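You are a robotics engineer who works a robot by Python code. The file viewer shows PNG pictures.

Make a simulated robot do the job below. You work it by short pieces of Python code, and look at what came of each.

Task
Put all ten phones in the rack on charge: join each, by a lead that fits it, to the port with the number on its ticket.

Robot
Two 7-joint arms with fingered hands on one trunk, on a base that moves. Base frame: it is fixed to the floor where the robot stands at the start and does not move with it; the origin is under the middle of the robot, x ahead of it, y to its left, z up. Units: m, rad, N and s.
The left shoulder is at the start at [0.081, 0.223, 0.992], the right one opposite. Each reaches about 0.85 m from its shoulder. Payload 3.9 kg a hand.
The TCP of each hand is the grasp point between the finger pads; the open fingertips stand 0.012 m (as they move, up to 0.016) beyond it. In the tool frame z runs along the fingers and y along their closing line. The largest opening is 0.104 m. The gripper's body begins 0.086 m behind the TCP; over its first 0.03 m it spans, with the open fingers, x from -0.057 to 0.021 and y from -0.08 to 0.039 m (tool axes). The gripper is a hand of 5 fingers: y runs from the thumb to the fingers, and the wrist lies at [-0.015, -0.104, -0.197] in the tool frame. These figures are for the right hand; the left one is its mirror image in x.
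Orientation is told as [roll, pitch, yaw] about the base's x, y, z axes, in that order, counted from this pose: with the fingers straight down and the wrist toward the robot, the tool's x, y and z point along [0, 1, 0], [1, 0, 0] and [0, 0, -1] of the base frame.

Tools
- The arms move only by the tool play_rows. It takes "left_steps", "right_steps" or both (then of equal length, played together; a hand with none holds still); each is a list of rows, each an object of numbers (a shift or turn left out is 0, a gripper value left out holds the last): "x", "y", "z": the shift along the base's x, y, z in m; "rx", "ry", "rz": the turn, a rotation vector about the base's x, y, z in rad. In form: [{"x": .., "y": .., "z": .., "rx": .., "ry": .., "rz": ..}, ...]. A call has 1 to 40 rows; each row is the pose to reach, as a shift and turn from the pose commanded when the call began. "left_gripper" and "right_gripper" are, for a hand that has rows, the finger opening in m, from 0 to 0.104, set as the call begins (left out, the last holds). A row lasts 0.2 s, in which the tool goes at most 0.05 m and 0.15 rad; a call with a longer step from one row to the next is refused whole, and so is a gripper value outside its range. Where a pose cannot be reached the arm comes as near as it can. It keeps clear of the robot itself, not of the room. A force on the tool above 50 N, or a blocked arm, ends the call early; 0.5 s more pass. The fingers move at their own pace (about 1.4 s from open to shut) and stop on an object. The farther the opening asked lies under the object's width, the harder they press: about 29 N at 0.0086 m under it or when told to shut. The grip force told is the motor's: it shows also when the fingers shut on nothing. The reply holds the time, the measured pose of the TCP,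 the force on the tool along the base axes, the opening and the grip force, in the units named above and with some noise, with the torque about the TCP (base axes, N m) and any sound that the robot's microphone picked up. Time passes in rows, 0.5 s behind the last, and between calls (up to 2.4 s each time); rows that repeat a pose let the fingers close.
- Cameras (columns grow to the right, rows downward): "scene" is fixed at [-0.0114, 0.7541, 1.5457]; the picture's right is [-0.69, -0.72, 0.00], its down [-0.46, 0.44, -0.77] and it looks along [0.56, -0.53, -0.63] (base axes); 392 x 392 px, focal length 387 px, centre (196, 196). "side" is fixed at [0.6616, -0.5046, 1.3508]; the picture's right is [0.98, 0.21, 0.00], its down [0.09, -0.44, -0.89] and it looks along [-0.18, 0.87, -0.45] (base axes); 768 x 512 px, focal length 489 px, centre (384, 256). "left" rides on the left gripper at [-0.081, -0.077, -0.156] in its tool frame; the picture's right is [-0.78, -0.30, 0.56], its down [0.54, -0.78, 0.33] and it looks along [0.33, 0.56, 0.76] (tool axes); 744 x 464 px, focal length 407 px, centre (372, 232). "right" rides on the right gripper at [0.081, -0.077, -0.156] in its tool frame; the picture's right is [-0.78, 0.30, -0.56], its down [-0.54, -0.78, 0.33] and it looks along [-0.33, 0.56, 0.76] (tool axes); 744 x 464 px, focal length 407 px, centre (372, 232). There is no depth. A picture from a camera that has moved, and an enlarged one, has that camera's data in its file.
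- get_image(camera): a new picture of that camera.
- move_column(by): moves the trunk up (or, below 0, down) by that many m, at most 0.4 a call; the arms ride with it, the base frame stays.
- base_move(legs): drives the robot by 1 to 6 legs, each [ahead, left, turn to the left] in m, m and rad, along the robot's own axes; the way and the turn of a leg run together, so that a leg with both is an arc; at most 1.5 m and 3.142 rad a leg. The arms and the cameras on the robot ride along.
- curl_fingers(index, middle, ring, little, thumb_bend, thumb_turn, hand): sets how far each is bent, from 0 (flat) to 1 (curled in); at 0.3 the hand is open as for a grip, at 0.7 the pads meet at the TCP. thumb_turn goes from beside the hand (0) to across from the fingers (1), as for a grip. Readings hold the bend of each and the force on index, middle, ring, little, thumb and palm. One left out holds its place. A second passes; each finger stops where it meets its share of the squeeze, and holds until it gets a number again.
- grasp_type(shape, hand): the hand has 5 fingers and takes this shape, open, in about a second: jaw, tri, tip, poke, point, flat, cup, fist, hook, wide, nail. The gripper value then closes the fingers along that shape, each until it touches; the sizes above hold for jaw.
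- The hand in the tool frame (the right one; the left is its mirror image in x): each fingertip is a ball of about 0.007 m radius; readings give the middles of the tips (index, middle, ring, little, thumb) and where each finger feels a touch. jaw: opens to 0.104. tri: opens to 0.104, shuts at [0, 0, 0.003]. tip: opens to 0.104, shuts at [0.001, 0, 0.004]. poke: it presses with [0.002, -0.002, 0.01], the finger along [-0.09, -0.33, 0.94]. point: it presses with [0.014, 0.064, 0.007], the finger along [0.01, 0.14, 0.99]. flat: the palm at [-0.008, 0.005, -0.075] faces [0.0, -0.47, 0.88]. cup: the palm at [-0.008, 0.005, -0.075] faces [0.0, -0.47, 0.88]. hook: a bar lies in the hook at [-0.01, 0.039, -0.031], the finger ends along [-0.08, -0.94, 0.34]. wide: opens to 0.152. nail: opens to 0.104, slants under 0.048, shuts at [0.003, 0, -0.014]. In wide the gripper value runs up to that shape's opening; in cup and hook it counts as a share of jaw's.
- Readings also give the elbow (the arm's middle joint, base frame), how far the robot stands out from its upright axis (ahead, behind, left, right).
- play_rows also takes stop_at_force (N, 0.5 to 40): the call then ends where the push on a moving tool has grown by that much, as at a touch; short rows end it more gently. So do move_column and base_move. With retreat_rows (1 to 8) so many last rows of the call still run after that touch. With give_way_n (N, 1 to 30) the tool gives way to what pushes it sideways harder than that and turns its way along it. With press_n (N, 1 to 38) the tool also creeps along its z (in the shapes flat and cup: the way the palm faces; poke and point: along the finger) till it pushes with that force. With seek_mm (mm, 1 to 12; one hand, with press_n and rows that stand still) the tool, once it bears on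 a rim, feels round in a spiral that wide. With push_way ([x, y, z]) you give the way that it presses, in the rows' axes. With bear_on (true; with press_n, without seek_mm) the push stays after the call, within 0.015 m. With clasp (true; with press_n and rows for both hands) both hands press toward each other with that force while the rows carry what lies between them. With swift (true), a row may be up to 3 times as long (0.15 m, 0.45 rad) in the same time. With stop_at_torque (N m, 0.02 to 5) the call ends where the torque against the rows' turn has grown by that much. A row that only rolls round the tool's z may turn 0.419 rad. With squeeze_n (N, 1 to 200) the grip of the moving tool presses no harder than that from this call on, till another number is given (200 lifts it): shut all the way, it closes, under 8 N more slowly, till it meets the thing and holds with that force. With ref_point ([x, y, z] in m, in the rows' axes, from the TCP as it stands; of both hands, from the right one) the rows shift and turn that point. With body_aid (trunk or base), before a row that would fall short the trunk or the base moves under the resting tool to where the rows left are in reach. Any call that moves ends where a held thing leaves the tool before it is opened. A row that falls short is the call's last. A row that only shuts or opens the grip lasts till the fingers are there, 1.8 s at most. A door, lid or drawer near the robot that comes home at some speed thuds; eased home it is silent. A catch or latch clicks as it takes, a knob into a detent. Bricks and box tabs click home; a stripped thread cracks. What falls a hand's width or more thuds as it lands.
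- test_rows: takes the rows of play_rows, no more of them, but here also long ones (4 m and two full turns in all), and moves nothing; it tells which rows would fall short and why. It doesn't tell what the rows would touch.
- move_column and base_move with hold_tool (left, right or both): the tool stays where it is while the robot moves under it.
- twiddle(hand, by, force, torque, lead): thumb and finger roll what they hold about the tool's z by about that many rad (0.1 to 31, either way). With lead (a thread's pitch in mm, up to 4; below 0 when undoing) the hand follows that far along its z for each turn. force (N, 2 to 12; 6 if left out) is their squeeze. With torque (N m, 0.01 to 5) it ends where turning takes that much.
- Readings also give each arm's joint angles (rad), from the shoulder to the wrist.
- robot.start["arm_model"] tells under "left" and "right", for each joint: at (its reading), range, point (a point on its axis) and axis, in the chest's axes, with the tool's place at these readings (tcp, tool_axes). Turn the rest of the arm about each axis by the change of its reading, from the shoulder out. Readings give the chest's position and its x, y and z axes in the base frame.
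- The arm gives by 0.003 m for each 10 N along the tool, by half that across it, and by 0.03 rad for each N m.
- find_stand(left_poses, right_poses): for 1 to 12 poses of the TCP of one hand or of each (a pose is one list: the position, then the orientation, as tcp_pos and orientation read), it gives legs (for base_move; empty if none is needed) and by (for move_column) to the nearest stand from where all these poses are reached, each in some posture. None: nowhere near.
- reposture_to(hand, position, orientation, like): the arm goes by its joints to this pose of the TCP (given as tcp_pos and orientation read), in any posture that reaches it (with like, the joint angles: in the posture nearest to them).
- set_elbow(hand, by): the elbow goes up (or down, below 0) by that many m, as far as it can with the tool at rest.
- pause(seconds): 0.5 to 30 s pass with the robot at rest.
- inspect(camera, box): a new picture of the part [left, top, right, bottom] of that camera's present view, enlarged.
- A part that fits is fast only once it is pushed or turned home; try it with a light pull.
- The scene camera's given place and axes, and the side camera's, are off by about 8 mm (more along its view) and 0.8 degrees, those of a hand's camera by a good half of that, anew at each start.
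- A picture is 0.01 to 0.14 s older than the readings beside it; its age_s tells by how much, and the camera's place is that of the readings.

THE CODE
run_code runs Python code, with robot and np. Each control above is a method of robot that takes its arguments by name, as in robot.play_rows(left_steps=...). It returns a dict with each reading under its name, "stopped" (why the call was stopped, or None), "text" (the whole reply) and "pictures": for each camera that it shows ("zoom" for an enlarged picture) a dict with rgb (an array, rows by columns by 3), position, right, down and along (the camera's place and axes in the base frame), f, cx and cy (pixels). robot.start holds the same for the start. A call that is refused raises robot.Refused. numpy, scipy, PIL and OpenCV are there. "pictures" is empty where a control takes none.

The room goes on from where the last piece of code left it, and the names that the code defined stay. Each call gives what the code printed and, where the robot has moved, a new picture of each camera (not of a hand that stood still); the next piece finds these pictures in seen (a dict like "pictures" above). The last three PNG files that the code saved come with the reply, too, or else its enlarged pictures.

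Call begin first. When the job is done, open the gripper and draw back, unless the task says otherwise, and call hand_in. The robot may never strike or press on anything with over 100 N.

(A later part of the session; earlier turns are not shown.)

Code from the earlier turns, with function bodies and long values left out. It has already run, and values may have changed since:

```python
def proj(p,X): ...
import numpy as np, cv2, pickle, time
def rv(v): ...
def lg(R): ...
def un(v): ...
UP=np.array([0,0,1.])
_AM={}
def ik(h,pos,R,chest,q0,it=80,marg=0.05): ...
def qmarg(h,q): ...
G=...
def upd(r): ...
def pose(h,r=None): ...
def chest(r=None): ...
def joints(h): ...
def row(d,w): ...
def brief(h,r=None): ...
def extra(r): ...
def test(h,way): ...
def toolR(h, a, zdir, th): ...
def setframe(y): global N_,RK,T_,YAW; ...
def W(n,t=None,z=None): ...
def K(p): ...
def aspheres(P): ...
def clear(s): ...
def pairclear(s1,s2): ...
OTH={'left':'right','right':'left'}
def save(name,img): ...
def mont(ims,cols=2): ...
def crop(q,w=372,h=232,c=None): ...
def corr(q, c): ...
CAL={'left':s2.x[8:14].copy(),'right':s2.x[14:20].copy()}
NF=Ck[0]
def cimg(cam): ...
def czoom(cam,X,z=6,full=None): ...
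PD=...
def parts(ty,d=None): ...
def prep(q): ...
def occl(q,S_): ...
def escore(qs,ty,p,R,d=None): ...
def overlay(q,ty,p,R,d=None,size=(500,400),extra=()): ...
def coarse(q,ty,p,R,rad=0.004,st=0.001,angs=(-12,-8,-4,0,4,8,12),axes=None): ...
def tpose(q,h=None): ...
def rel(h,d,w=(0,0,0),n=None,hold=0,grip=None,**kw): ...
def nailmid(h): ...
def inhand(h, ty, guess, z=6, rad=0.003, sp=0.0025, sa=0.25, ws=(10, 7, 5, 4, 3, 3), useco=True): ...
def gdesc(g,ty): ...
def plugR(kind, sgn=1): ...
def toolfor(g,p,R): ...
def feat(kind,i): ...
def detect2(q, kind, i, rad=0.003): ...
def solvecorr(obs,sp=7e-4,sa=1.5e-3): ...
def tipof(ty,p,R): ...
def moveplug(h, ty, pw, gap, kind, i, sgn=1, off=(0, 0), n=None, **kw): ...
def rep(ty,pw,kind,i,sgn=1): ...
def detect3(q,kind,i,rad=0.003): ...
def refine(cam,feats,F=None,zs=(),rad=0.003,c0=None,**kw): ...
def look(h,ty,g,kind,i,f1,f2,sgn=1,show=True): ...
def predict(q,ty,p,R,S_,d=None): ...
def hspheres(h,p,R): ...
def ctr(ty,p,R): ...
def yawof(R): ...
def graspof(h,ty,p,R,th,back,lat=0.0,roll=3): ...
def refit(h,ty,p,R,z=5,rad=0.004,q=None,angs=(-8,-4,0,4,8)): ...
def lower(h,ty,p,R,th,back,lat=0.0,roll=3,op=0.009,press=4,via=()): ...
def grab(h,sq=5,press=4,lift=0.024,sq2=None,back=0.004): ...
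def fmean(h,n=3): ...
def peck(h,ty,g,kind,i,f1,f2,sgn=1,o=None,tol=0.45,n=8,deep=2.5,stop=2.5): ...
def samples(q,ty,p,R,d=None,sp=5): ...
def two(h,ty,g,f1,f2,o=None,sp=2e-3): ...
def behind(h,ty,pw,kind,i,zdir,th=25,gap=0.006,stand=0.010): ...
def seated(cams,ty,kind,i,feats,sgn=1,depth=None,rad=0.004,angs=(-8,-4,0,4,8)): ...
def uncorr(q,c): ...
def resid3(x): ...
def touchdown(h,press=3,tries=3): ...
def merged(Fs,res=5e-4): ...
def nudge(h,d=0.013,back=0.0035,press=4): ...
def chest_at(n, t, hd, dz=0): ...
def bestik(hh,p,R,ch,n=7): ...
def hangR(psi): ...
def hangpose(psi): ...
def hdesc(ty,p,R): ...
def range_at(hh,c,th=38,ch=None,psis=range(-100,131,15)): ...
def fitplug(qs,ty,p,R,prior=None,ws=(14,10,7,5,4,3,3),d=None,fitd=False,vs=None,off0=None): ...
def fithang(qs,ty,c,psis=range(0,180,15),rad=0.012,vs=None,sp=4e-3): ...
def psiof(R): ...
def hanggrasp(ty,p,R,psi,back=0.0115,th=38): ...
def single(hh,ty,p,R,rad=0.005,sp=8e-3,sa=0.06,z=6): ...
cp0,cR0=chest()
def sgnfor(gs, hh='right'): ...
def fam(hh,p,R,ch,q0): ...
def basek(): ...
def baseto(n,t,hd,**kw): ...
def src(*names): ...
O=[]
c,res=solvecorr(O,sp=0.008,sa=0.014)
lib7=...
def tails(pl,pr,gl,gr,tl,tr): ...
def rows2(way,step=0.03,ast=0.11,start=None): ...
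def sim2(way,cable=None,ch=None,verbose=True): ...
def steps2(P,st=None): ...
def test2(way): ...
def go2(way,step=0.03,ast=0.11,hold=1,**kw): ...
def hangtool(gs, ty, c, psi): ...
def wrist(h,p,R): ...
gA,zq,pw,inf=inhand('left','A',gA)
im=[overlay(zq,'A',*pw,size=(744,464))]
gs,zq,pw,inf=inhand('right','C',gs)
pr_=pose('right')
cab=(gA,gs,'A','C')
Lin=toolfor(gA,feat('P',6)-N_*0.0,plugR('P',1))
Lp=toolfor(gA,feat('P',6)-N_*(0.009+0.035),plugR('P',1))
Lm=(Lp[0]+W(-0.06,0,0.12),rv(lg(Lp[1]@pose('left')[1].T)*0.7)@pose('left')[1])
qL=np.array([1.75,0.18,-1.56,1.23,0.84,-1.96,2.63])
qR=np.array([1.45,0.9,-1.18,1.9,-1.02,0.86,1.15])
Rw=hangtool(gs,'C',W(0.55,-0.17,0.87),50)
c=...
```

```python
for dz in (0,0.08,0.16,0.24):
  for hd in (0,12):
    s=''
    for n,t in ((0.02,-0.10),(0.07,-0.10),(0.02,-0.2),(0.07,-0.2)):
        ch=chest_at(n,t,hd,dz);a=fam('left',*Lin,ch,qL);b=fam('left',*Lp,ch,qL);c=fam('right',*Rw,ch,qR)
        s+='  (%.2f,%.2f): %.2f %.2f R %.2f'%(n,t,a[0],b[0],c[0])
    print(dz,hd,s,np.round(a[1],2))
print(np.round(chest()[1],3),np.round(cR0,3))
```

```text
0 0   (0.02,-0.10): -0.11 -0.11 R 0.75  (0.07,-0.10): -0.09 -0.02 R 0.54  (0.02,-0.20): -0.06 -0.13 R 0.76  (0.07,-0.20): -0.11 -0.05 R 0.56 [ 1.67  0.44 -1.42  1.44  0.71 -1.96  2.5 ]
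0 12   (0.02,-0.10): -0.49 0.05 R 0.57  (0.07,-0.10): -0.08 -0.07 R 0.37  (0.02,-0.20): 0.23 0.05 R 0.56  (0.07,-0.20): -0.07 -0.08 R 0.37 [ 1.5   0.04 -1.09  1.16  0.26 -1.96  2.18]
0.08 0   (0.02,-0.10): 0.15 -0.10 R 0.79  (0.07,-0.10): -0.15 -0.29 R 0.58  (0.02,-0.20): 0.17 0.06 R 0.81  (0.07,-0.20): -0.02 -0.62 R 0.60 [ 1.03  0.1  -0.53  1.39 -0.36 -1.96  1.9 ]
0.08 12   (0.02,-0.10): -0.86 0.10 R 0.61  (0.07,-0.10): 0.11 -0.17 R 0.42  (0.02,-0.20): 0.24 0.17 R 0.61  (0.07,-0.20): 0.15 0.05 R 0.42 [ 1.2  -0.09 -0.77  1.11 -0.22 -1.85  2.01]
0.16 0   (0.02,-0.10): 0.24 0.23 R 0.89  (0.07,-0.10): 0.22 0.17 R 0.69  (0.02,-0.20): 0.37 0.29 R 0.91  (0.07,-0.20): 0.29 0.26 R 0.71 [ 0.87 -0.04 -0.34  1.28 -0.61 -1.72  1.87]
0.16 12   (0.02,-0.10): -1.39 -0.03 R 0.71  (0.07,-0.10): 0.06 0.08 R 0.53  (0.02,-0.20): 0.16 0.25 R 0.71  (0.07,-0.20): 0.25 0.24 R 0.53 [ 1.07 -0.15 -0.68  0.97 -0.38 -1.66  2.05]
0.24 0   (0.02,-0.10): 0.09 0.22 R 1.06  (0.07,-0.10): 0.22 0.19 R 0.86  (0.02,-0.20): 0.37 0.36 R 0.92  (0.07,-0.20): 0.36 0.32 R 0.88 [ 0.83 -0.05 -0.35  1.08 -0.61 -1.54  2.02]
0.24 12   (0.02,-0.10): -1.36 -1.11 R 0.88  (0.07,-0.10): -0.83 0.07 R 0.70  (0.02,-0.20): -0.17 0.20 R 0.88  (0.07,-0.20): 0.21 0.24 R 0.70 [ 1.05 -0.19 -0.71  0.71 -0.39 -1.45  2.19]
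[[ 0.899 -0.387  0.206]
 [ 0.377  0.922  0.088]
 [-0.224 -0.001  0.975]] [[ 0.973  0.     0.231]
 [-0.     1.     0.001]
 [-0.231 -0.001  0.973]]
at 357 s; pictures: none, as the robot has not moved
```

```python
r=upd(robot.move_column(by=0.16));print(r['stopped'],extra(r),chest()[0],np.round(chest()[1][:,2],3))
baseto(0.02,-0.16,0)
print(K(pose('left')[0]),K(pose('right')[0]));print(brief('left'));print(brief('right'))
Lm=(Lp[0]+W(-0.06,-0.02,0.17),rv(lg(Lp[1]@pose('left')[1].T)*0.7)@pose('left')[1]);Rm=hangtool(gs,'C',W(0.51,-0.14,0.92),70)
way=[(Lm,Rm),(Lp,Rw)];o=sim2(way,cab);print(test2(way))
```

```text
None [] [ 0.0421 -0.0905  1.1848] [0.032 0.014 0.999]
base [ 0.02  -0.163 -0.141] None []
[ 0.5289 -0.0278  1.3408] [ 0.4896 -0.0337  1.0833]
left p=[0.497  0.1831 1.3408] o=[-1.133 -0.051  1.372] F=[-0.3, 0.3, 0.6] gap=0.0104 grip=4.8 ff=[4.9, 0.0, 0.1, 0.0, 4.7, 0.0] q=[1.557, 0.456, -0.658, 2.056, 0.487, -2.009, 2.089] stop=None
right p=[0.4632 0.1621 1.0833] o=[-0.905 -0.004 -2.616] F=[0.3, 0.2, 0.3] gap=0.0029 grip=12.2 ff=[9.7, 0.0, 0.1, 0.0, 9.7, 0.1] q=[1.611, -0.065, -1.41, 0.635, -0.63, 1.785, 0.438] stop=None
{'eL': 0.017, 'mL': 0.05, 'cL': 0.033, 'eR': 0.0, 'mR': 0.299, 'cR': 0.091, 'pair': 0.046, 'cab': 0.222, 'cab_end': 0.222, 'pair_end': 0.046} [ 0.93 -0.16 -0.34  0.72 -0.6  -1.52  2.06] [ 1.04  0.54 -1.23  1.31 -0.98  0.94  0.62]
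every row is in reach
left fingertips at the last pose, as now bent (base frame): [[0.614, 0.294, 0.836], [0.595, 0.268, 0.87], [0.579, 0.259, 0.87], [0.568, 0.252, 0.87], [0.624, 0.269, 0.837]]
right fingertips at the last pose, as now bent (base frame): [[0.566, 0.063, 0.87], [0.561, 0.016, 0.913], [0.564, 0.018, 0.93], [0.566, 0.021, 0.943], [0.581, 0.057, 0.869]]
at 362 s; pictures: scene, right, left, side
```

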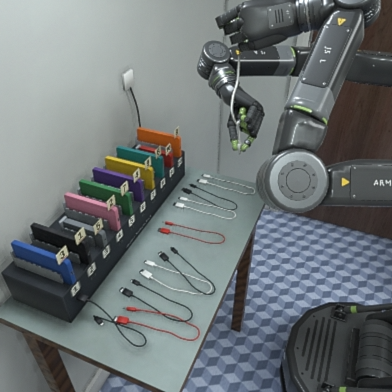

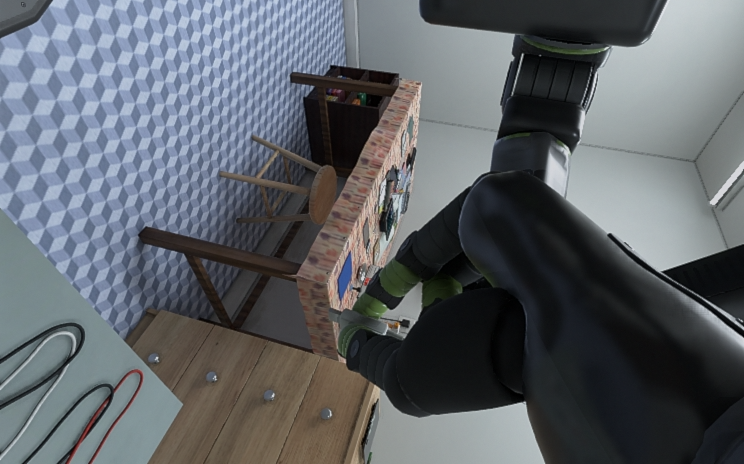

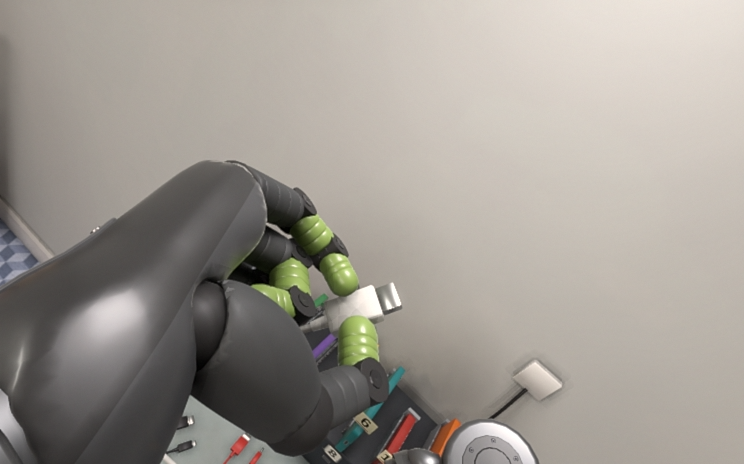

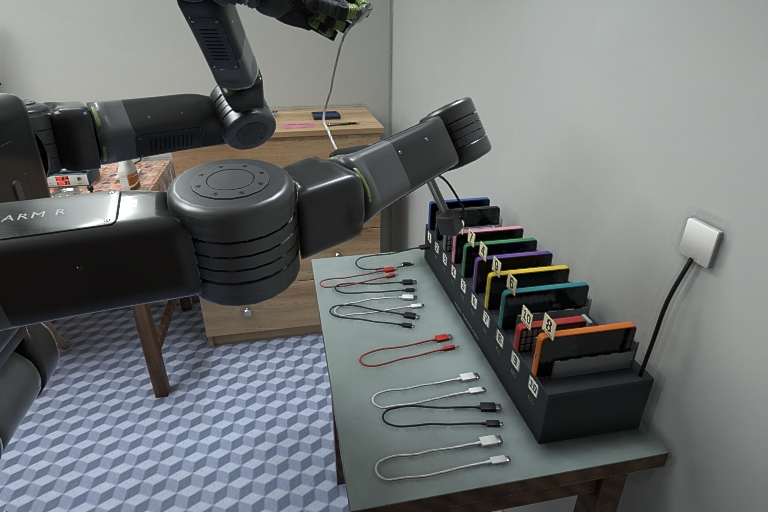

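```python
print(test2(way+[(Lin,None)])[:60])
r=go2(way,step=0.025,ast=0.09)
print(brief('left'));print(brief('right'));print(K(pose('left')[0]),K(pose('right')[0]),chest()[0])
gA,zq,pw,inf=inhand('left','A',gA);print(gdesc(gA,'A'),inf['inl'],rep('A',pw,'P',6))
save('a.png',mont([overlay(zq,'A',*pw,size=(744,464))]+[overlay(czoom(c,pw[0]),'A',*pw,size=(744,464),extra=[feat('P',6)]) for c in('scene','side')]+[czoom('right',pw[0],z=3)]))
```

```text
left hand would fall short: row 9 (row 9: the arm is stretch
left p=[0.6182 0.2852 0.8216] o=[-0.414 -0.04   1.982] F=[-0.2, 0.6, 0.7] gap=0.0098 grip=5.1 ff=[4.7, 0.0, 0.1, 0.0, 4.8, 0.1] q=[1.136, 0.079, -1.21, 0.757, 0.253, -1.593, 2.386] stop=None
right p=[0.57   0.0585 0.8724] o=[-0.976 -0.004  2.848] F=[0.4, -0.1, 0.0] gap=0.0036 grip=11.9 ff=[11.1, 0.1, 0.0, 0.0, 11.0, 0.1] q=[1.182, 0.574, -1.478, 1.316, -0.735, 0.833, 0.51] stop=None
[0.6806 0.0182 0.8216] [ 0.5469 -0.1711  0.8724] [ 0.0658 -0.1468  1.1851]
c(tool) [-1.  -0.1 -8.1] axis [-0.901  0.024  0.433] y [0.048 0.998 0.045] 0.8265895953757225 tip n,t,z [-37.5   4.4  -4.4]  roll,pitchdown,yaw [-1.2  2.   1.9]
at 368 s; pictures: scene, right, left, side, a.png
```

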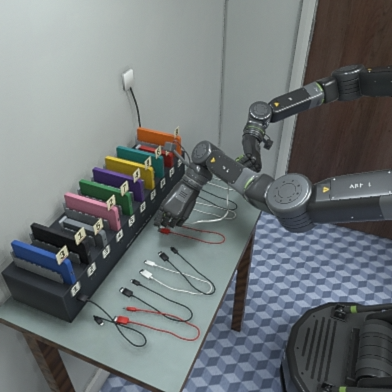

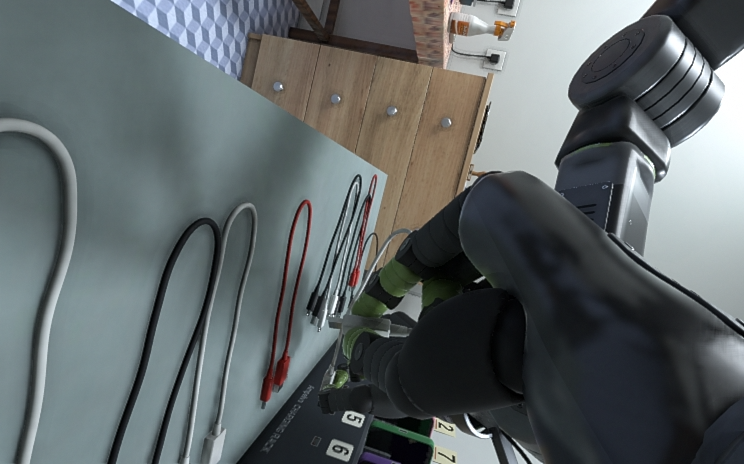

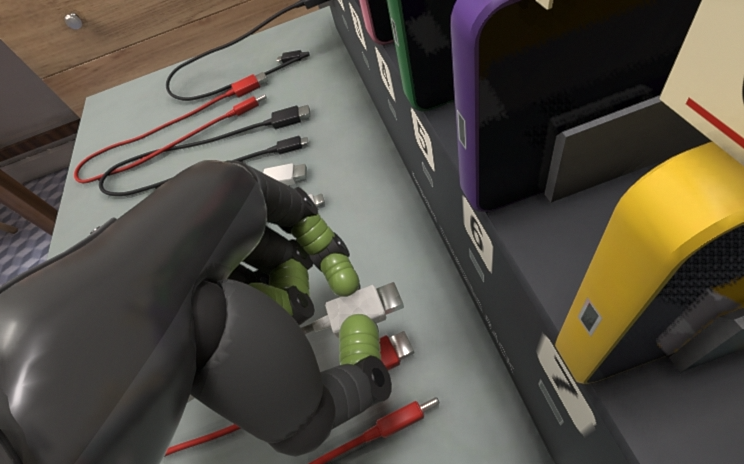

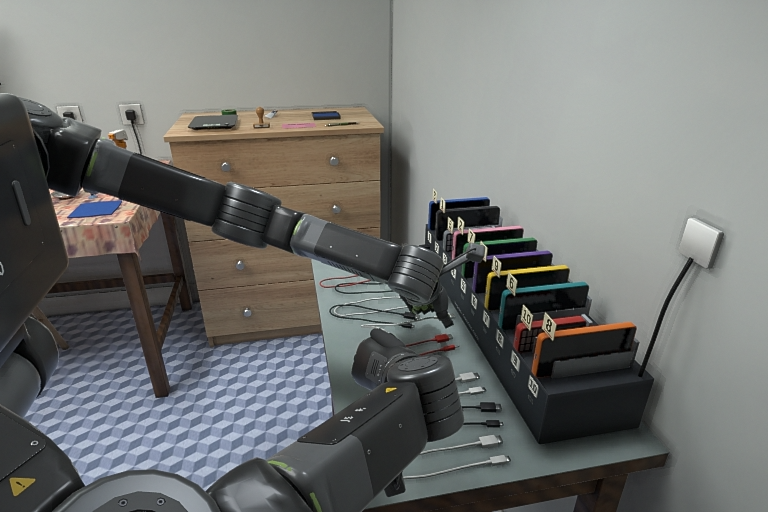

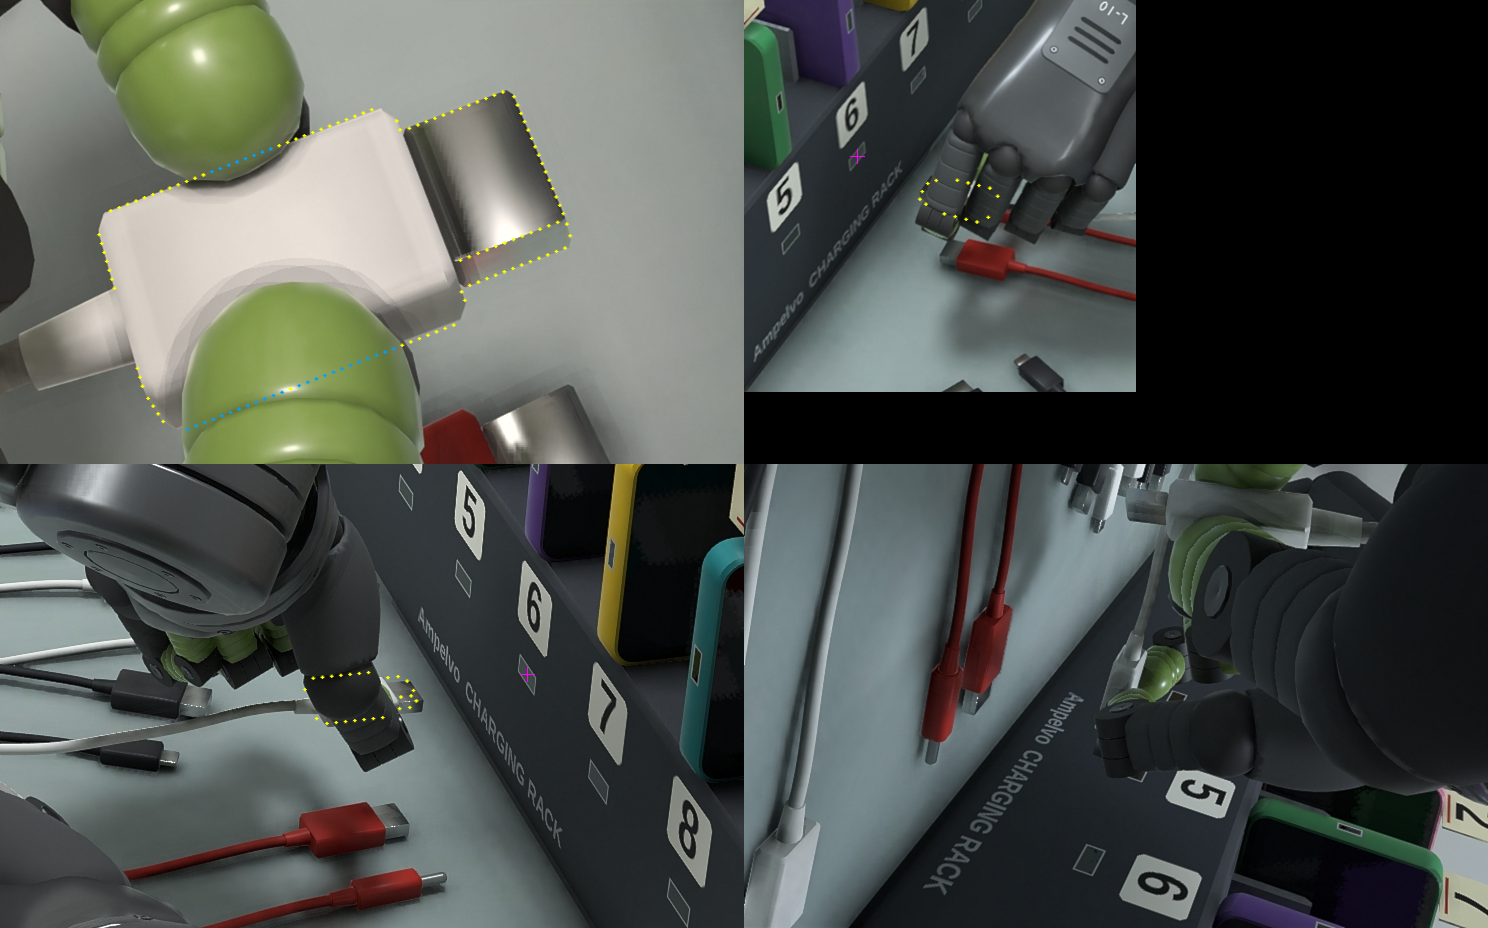

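```python
baseto(0.07,-0.15,0,hold_tool='both');print(brief('left'));print(brief('right'))
print(test('left',[Lin])[:200])
gA,zq,pw,inf=inhand('left','A',gA);print(gdesc(gA,'A'),inf['inl'],rep('A',pw,'P',6))
G.clip=NF
r=moveplug('left','A',pw,0.007,'P',6,stop_at_force=3);print(brief('left'))
gA,zq,pw,inf=inhand('left','A',gA);print(gdesc(gA,'A'),inf['inl'],rep('A',pw,'P',6))
zs=czoom('side',pw[0]+N_*0.005)
save('a.png',mont([overlay(zq,'A',*pw,size=(744,464),extra=[feat('P',6)]),cv2.resize(overlay(zs,'A',*pw,size=(186,116),extra=[feat('P',6)]),(744,464),interpolation=cv2.INTER_CUBIC),cv2.resize(crop(zs,186,116),(744,464),interpolation=cv2.INTER_CUBIC),czoom('right',pw[0],z=6)]))
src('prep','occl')
```

```text
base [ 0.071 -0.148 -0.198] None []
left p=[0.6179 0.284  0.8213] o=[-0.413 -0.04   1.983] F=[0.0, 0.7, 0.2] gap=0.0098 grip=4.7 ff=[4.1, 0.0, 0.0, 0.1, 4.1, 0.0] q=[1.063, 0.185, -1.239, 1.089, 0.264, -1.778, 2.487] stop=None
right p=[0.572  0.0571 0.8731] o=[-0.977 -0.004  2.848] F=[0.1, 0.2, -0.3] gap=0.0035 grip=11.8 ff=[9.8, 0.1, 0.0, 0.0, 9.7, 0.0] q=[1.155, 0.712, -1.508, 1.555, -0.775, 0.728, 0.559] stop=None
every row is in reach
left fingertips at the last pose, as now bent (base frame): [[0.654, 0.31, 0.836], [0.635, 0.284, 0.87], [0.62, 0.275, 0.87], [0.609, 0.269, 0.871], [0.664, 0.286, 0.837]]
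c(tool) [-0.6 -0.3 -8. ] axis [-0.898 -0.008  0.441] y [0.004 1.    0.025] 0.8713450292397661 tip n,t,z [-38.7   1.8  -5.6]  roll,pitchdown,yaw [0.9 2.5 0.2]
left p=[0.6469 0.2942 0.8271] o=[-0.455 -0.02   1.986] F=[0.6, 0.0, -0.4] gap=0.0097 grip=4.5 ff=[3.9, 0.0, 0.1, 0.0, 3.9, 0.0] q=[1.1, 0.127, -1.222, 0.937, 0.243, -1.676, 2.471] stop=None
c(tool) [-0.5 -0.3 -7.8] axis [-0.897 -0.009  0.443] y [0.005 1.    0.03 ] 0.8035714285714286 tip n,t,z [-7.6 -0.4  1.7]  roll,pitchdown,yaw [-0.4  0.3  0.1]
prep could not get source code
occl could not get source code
at 374 s; pictures: scene, left, side, a.png
```

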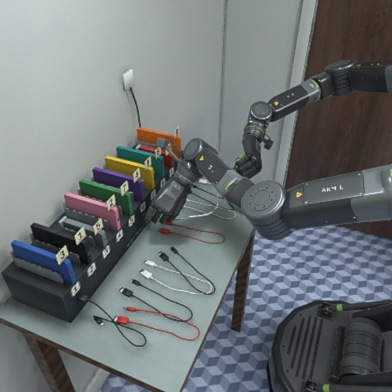

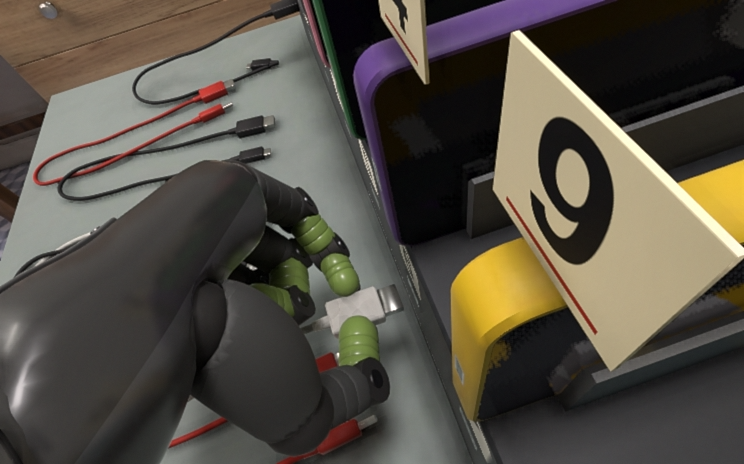

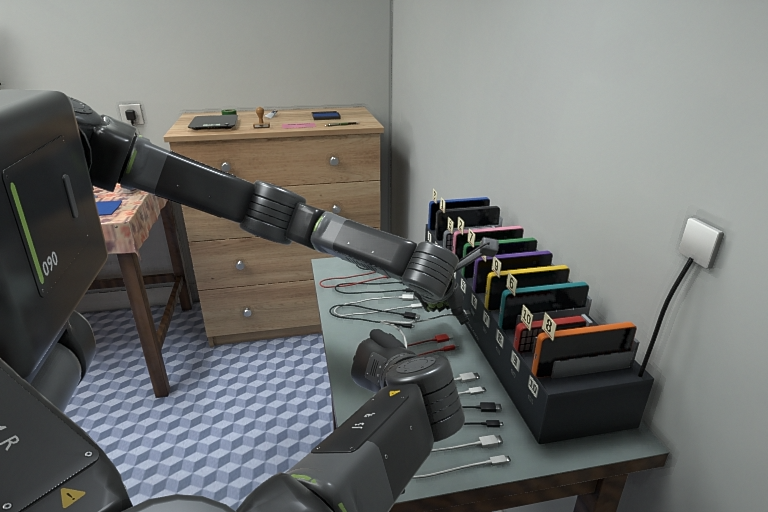

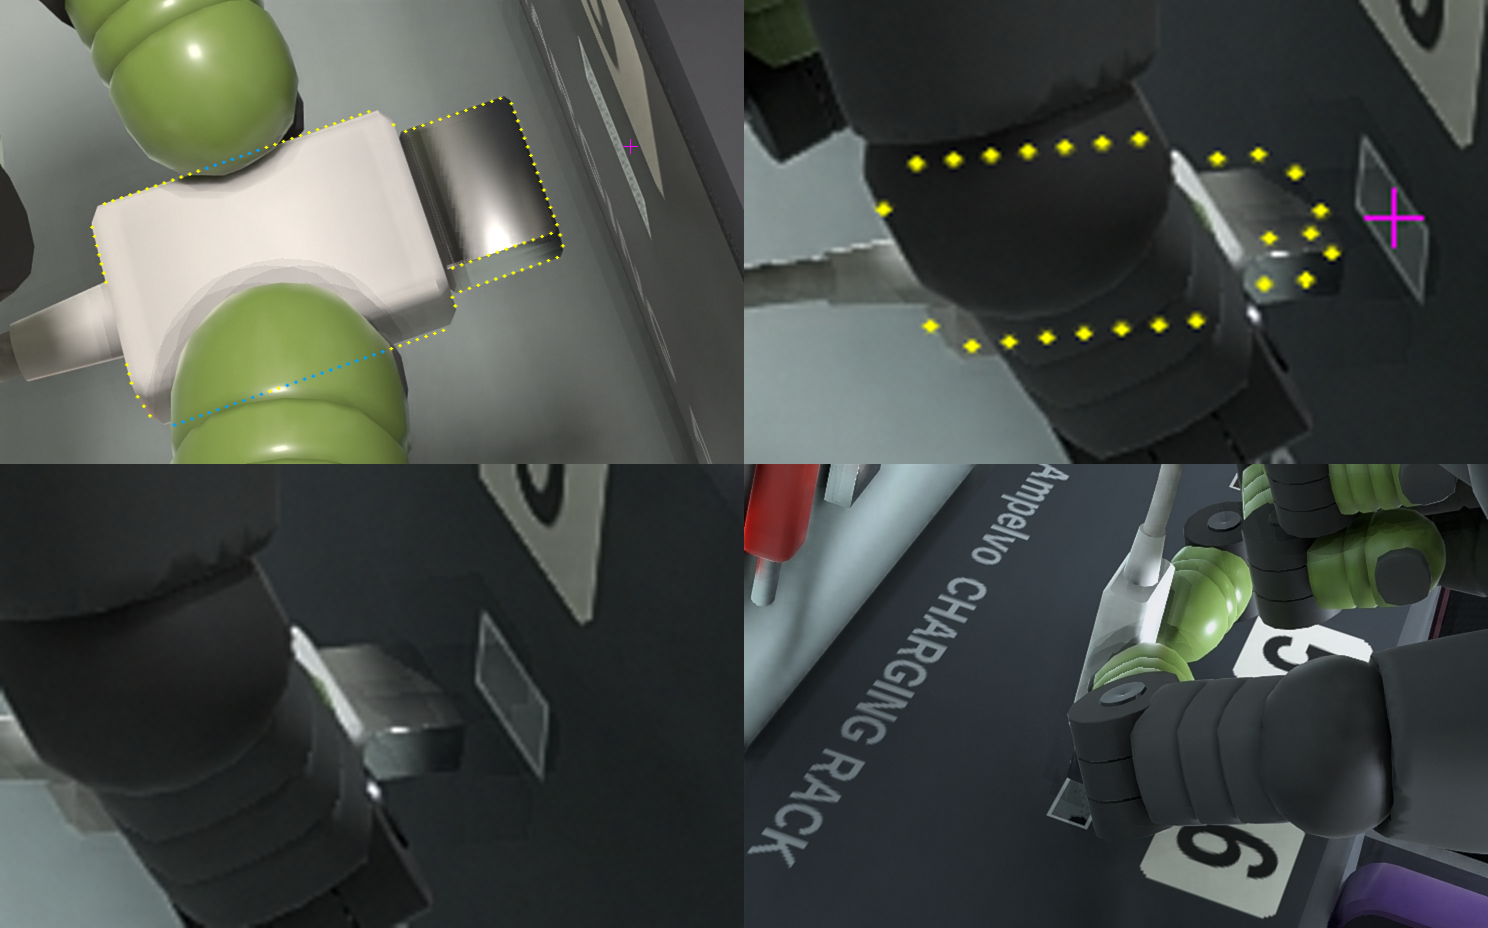

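```python
s3=open('lib3.py').read();i=s3.index('def prep');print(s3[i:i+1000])
lib8='''
_samples2=samples if '_samples2' not in globals() else _samples2
def samples(q,ty,p,R,d=None,sp=5):
    S_=_samples2(q,ty,p,R,d,sp)
    if q.get('only'):
        V=parts(ty,d)[1][0];m=S_[:,0]>=1;s=S_[m];x=(V[s[:,1].astype(int)]*(1-s[:,3:4])+V[s[:,2].astype(int)]*s[:,3:4])[:,0]
        keep=np.zeros(len(S_),bool);keep[m]=x>q['only'];S_=S_[keep]
    return S_
def up4(z,ty,pw,X,k=4):
    c=proj(z,pw[0]+pw[1][:,0]*0.002);w,hh=744//k,464//k;H,Wd=z['rgb'].shape[:2];u=int(np.clip(c[0]-w//2,0,Wd-w));v=int(np.clip(c[1]-hh//2,0,H-hh))
    im=z['rgb'][v:v+hh,u:u+w].astype(np.float32);im=(255*(im/255)**0.6).astype(np.uint8);im=cv2.resize(im,(w*k,hh*k),interpolation=cv2.INTER_CUBIC)
    prep(z);S_=samples(z,ty,*pw,sp=3);ok=occl(z,S_)
    for s,o in zip(S_,ok):cv2.circle(im,(int(((s[6]-u)*k-.5)*16),int(((s[7]-v)*k-.5)*16)),20,(255,255,0) if o else (0,160,255),-1,cv2.LINE_AA,4)
    a,b=proj(z,X);cv2.drawMarker(im,(int((a-u)*k),int((b-v)*k)),(255,0,255),cv2.MARKER_CROSS,14,1);return im
def show2(zz,ty,pw,X):
    save('a.png',mont([overlay(z,ty,*pw,size=(744,464),extra=[X]) if z['cam'] in OTH else up4(z,ty,pw,X) for z in zz]))
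def two(h,ty,g,f1,f2,o=None,sp=2e-3):
    o=o or OTH[h];F1=cimg(h);F2=cimg(o);pt,Rt=tpose(F1);p,R=pt+Rt@g[0],Rt@g[1]
    z1=czoom(h,p-R[:,0]*0.002,full=F1);z2=czoom(o,p+R[:,0]*0.004,full=F2)
    c1,i1=refine(h,f1,F1,[z1],rad=0.005);c2,i2=refine(o,f2,F2,[z2],rad=0.007) if f2 else (np.zeros(6),None)
    z1=corr(z1,c1);z2=corr(z2,c2);pt,Rt=tpose(corr(F1,c1));p,R=pt+Rt@g[0],Rt@g[1];res=[]
    if getattr(G,'only',None):z2['only']=G.only
    pr=lambda a,b:np.r_[(a-p)/sp,lg(b@R.T)/0.1]
    a=fitplug([z1],ty,p,R,pr,ws=(10,7,5,4,3))
    s,p1,R1=coarse(z1,ty,p,R,0.003,angs=(-6,-3,0,3,6))[0]
    if np.linalg.norm(p1-a[0])>0.0004:
        b=fitplug([z1],ty,p1,R1,pr,ws=(10,7,5,4,3));a=max(a,b,key=lambda r:r[2]['score'])
    # slide along the own camera's ray to match the second view
    p1,R1=a[:2];d=un(tipof(ty,p1,R1)-z1['position']);ds=np.arange(-0.004,0.0041,0.00025)
    sc=np.array([escore([z2],ty,p1+d*x,R1) for x in ds])*np.exp(-0.5*(ds/0.006)**2);x=ds[sc.argmax()]
    # the depth of the own view is the least sure: give that view a free shift along its ray
    z1s=dict(z1,position=z1['position']+d*x)
    p2,R2,inf=fitplug([z1s,z2],ty,p1+d*x,R1,lambda a,b:np.r_[(a-p1-d*x)/sp,lg(b@R1.T)/0.1],ws=(4,3,3))
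    inf['slide']=x*1000;inf['sc2']=sc.max();pt=pt+d*x;G.tp=(pt,Rt)
    return (p2,R2),(Rt.T@(p2-pt),Rt.T@R2),(z1s,z2),(inf,i1,i2)
def look(h,ty,g,kind,i,f1,f2,sgn=1,o=None):
    pw,g,zz,inf=two(h,ty,g,f1,f2,o=o);print(rep(ty,pw,kind,i,sgn),gdesc(g,ty)[:50],'inl %.2f slide %.1f sc %.1f'%(inf[0]['inl'],inf[0]['slide'],inf[0]['sc2']),inf[1],inf[2])
    show2(zz,ty,pw,feat(kind,i));return pw,g
'''
open('lib8.py','w').write(lib8);exec(lib8)
G.only=0.0015
f1=[('P',6),('P',5),('P',7),('S',7),('S',6)]
for k in range(2):pw,gA=look('left','A',gA,'P',6,f1,None,o='side')
```

```text
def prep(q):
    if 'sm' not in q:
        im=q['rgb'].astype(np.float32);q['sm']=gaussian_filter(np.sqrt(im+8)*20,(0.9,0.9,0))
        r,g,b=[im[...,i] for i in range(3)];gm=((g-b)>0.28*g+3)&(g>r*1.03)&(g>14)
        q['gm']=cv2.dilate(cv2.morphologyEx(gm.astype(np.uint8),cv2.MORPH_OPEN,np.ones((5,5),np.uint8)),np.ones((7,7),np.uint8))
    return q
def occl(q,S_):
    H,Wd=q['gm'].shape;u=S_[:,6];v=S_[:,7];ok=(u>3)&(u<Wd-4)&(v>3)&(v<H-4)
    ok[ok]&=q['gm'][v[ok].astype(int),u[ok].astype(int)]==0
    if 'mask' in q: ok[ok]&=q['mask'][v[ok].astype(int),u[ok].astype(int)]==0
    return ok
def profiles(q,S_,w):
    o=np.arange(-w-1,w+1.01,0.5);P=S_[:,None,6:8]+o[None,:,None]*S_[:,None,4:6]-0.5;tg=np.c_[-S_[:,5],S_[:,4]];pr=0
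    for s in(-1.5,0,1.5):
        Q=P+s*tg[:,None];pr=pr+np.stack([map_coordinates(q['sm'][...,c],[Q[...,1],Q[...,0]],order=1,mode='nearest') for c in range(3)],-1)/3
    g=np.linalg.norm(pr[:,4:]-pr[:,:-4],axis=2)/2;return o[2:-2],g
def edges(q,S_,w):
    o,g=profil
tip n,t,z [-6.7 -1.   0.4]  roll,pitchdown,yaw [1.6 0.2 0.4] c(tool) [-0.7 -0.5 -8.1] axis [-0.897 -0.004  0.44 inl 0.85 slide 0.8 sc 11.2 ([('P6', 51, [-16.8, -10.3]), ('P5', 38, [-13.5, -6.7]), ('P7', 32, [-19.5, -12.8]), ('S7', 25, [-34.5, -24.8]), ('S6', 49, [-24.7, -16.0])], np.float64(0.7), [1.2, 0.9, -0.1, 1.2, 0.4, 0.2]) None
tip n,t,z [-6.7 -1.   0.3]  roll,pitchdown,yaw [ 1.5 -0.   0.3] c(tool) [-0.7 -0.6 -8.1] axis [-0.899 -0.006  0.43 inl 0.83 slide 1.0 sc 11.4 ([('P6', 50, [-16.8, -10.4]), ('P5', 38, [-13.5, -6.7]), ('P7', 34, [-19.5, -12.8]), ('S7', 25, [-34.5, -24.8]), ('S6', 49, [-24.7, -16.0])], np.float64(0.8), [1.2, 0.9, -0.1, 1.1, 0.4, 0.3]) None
at 374 s; pictures: a.png
```

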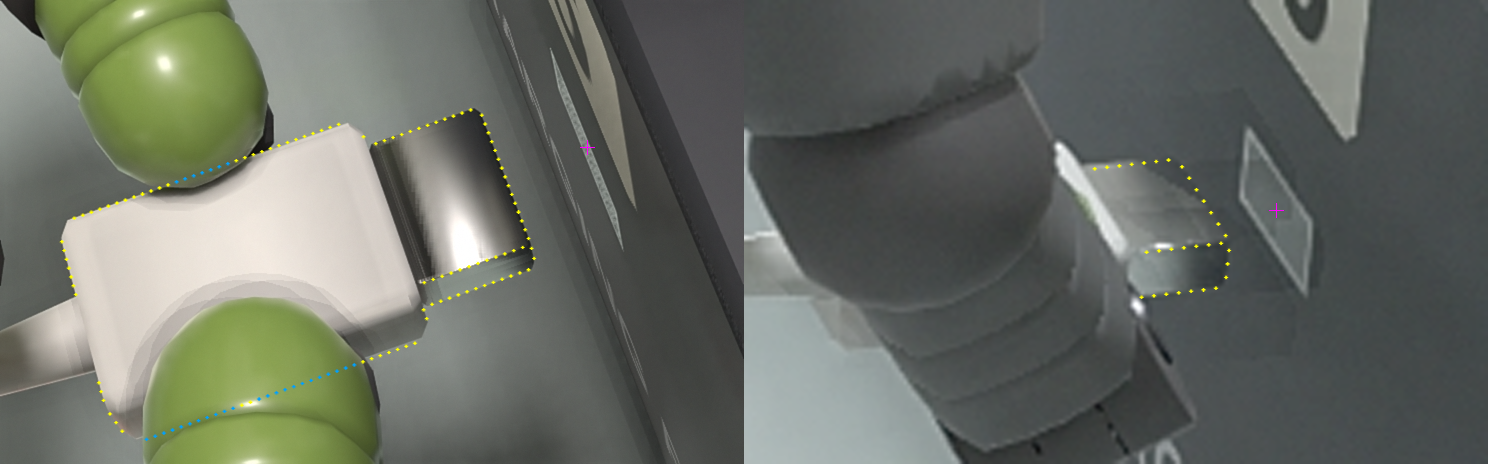

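```python
lib9='''
def peck(h,ty,g,kind,i,f1,f2,sgn=1,o=None,tol=0.45,n=8,deep=2.5,stop=2.5):
    for k in range(n):
        F=fmean(h);pw,g,zz,inf=two(h,ty,g,f1,f2,o=o);e=K(tipof(ty,*pw)-feat(kind,i))*1000;w=lg(plugR(kind,sgn)@pw[1].T)
        print(k,rep(ty,pw,kind,i,sgn),'F',np.round(F,1),'ff',G.r[h+'_finger forces'][0],'inl %.2f sl %.1f sc %.0f'%(inf[0]['inl'],inf[0]['slide'],inf[0]['sc2']),gdesc(g,ty)[:26])
        G.last=(pw,g,zz,inf)
        if G.r[h+'_finger forces'][0]<0.8:print('lost');break
        if e[0]>1.3 or k==n-1:break
        if inf[0]['inl']<0.45:print('bad fit');break
        lat=max(abs(e[1]),abs(e[2]))
        if F[0]<-0.8 or (e[0]>-0.3 and lat>tol): rel(h,W(-2.2-e[0],-e[1]*0.7,-e[2]*0.7)*1e-3,n=3)
        elif lat<tol and e[0]>-3.2: rel(h,W(deep-e[0],-e[1]*0.5,-e[2]*0.5)*1e-3,n=int((deep-e[0])/0.6)+1,stop_at_force=stop)
        else: rel(h,W(-1.6-e[0] if e[0]>-6 else -3.0-e[0],-e[1],-e[2])*1e-3,n=3)
    show2(zz,ty,pw,feat(kind,i))
    return pw,g,e
'''
open('lib9.py','w').write(lib9);exec(lib9)
pw,gA,e=peck('left','A',gA,'P',6,f1,None,o='side')
```

```text
0 tip n,t,z [-6.6 -1.1  0.5]  roll,pitchdown,yaw [2.2 0.3 0.6] F [-0.1 -0.4  0. ] ff 4.8 inl 0.86 sl 0.5 sc 12 c(tool) [-0.7 -0.6 -8.1] a
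1 tip n,t,z [-3.  -0.3  0. ]  roll,pitchdown,yaw [2.4 1.2 0.9] F [-0.1 -0.1 -0.2] ff 4.8 inl 0.87 sl 0.5 sc 13 c(tool) [-0.6 -0.5 -7.9] a
2 tip n,t,z [  1.8   5.9 -13.5]  roll,pitchdown,yaw [0.6 0.1 2.2] F [-1.6 -0.5  0.2] ff 5.0 inl 0.84 sl -0.7 sc 6 c(tool) [-0.3 -0.6 -8.1] a
at 380 s; pictures: scene, left, side, a.png
```

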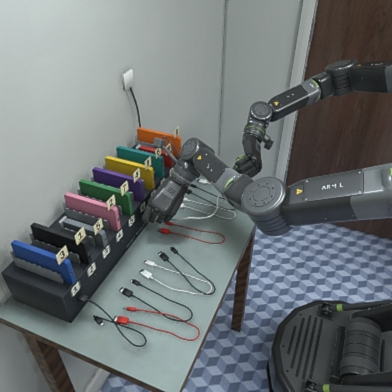

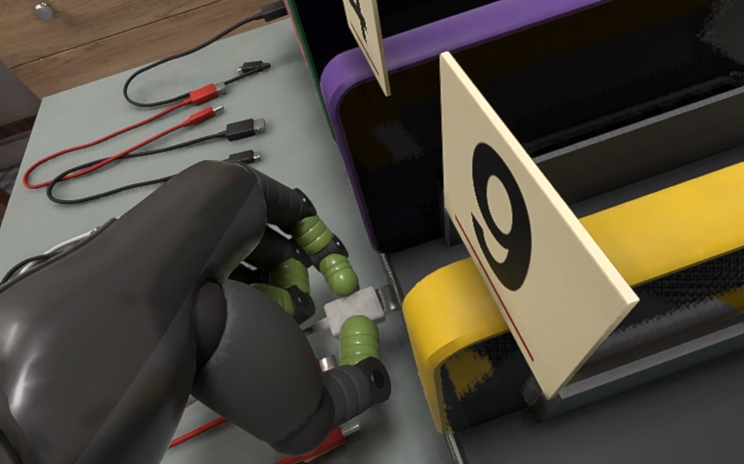

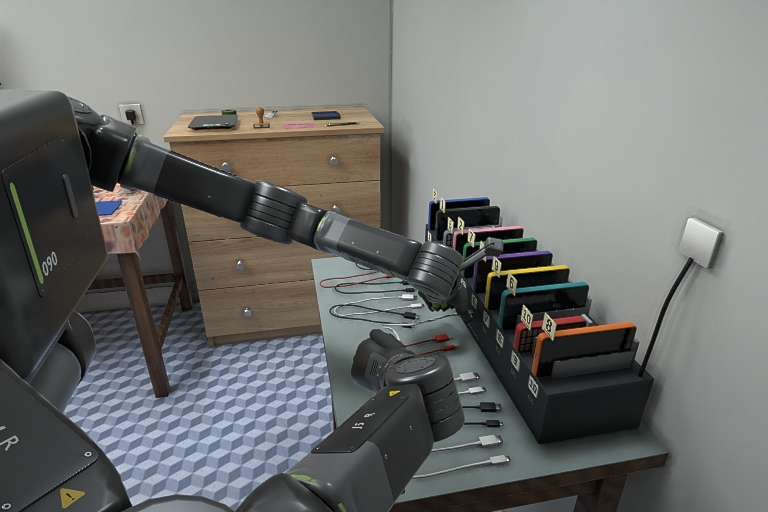

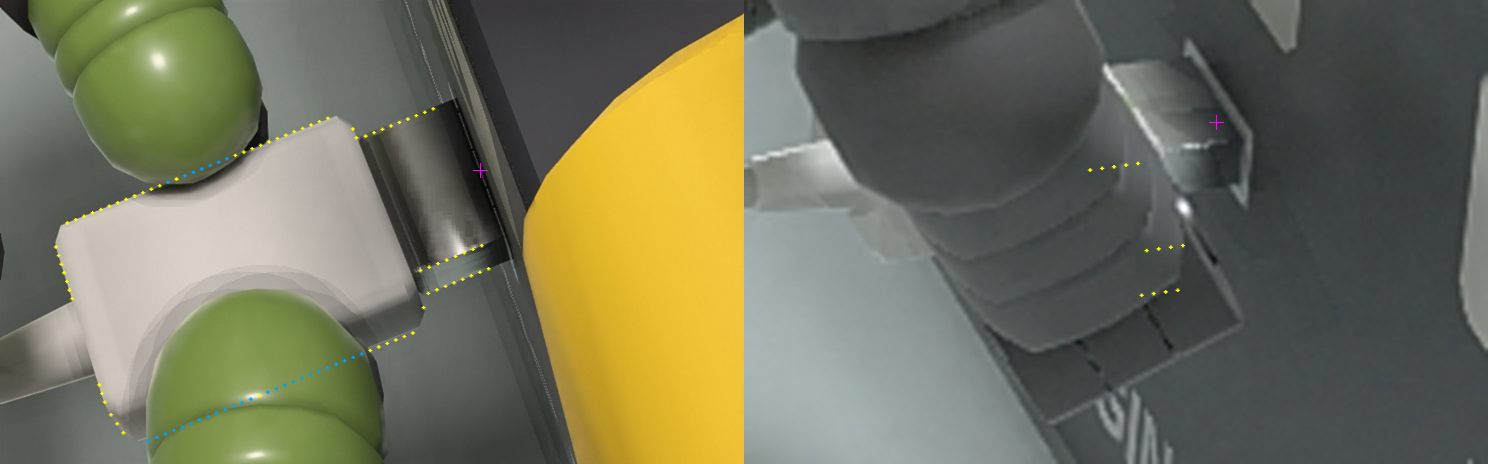

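```python
s=open('lib8.py').read()
s=s.replace("    z1=corr(z1,c1);","    if np.linalg.norm(c1[:3])>0.0045 or not c1.any():c1=getattr(G,'c1',np.zeros(6));i1=('kept',i1)\n    G.c1=c1\n    z1=corr(z1,c1);")
open('lib8.py','w').write(s);exec(s)
print(G.last[3][1])
G.c1=np.array([1.2, 0.9, -0.1, 1.1, 0.4, 0.3])*1e-3
pw,gA=look('left','A',gA,'P',6,[],None,o='side');print(brief('left'))
```

```text
([('P6', 23, [-12.8, -17.3]), ('P7', 18, [35.2, 73.2])], np.float64(0.3), [1.1, 3.6, 16.1, -0.3, 6.2, 12.3])
tip n,t,z [ 1.7 -0.6  0.9]  roll,pitchdown,yaw [0.8 0.1 3. ] c(tool) [-0.2 -0.6 -8.1] axis [-0.896  0.043  0.44 inl 0.83 slide -0.2 sc 12.5 ('kept', []) None
left p=[0.6541 0.298  0.8264] o=[-0.455 -0.02   1.986] F=[-1.27, -1.05, 0.17] gap=0.0103 grip=4.5 ff=[5.0, 0.0, 0.0, 0.0, 5.7, 0.0] q=[1.112, 0.105, -1.218, 0.873, 0.241, -1.639, 2.456] stop=None
at 380 s; pictures: a.png
```

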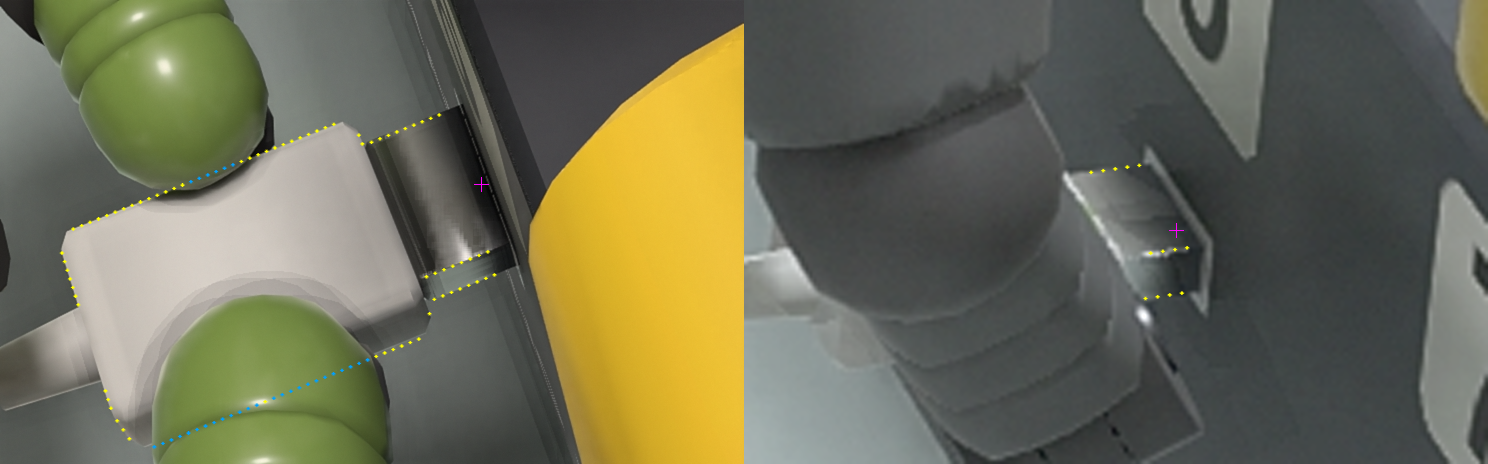

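```python
r=rel('left',W(0.004,0.0009,0),n=8,stop_at_force=5);print(brief('left'))
pw,gA=look('left','A',gA,'P',6,[],None,o='side');print(fmean('left'))
```

```text
left p=[0.6588 0.3012 0.8245] o=[-0.454 -0.022  1.987] F=[-3.7, -2.9, -0.6] gap=0.0099 grip=9.5 ff=[9.4, 0.1, 0.1, 0.1, 9.8, 0.0] q=[1.119, 0.091, -1.216, 0.838, 0.241, -1.621, 2.447] stop=None
tip n,t,z [ 2.6  1.6 -2.1]  roll,pitchdown,yaw [-6.3 -3.7  1.8] c(tool) [ 3.6  0.4 -6.2] axis [-0.924  0.026  0.38 inl 0.76 slide -0.2 sc 10.5 ('kept', []) None
[-4.6433 -0.499   0.35  ]
at 382 s; pictures: scene, left, side, a.png
```

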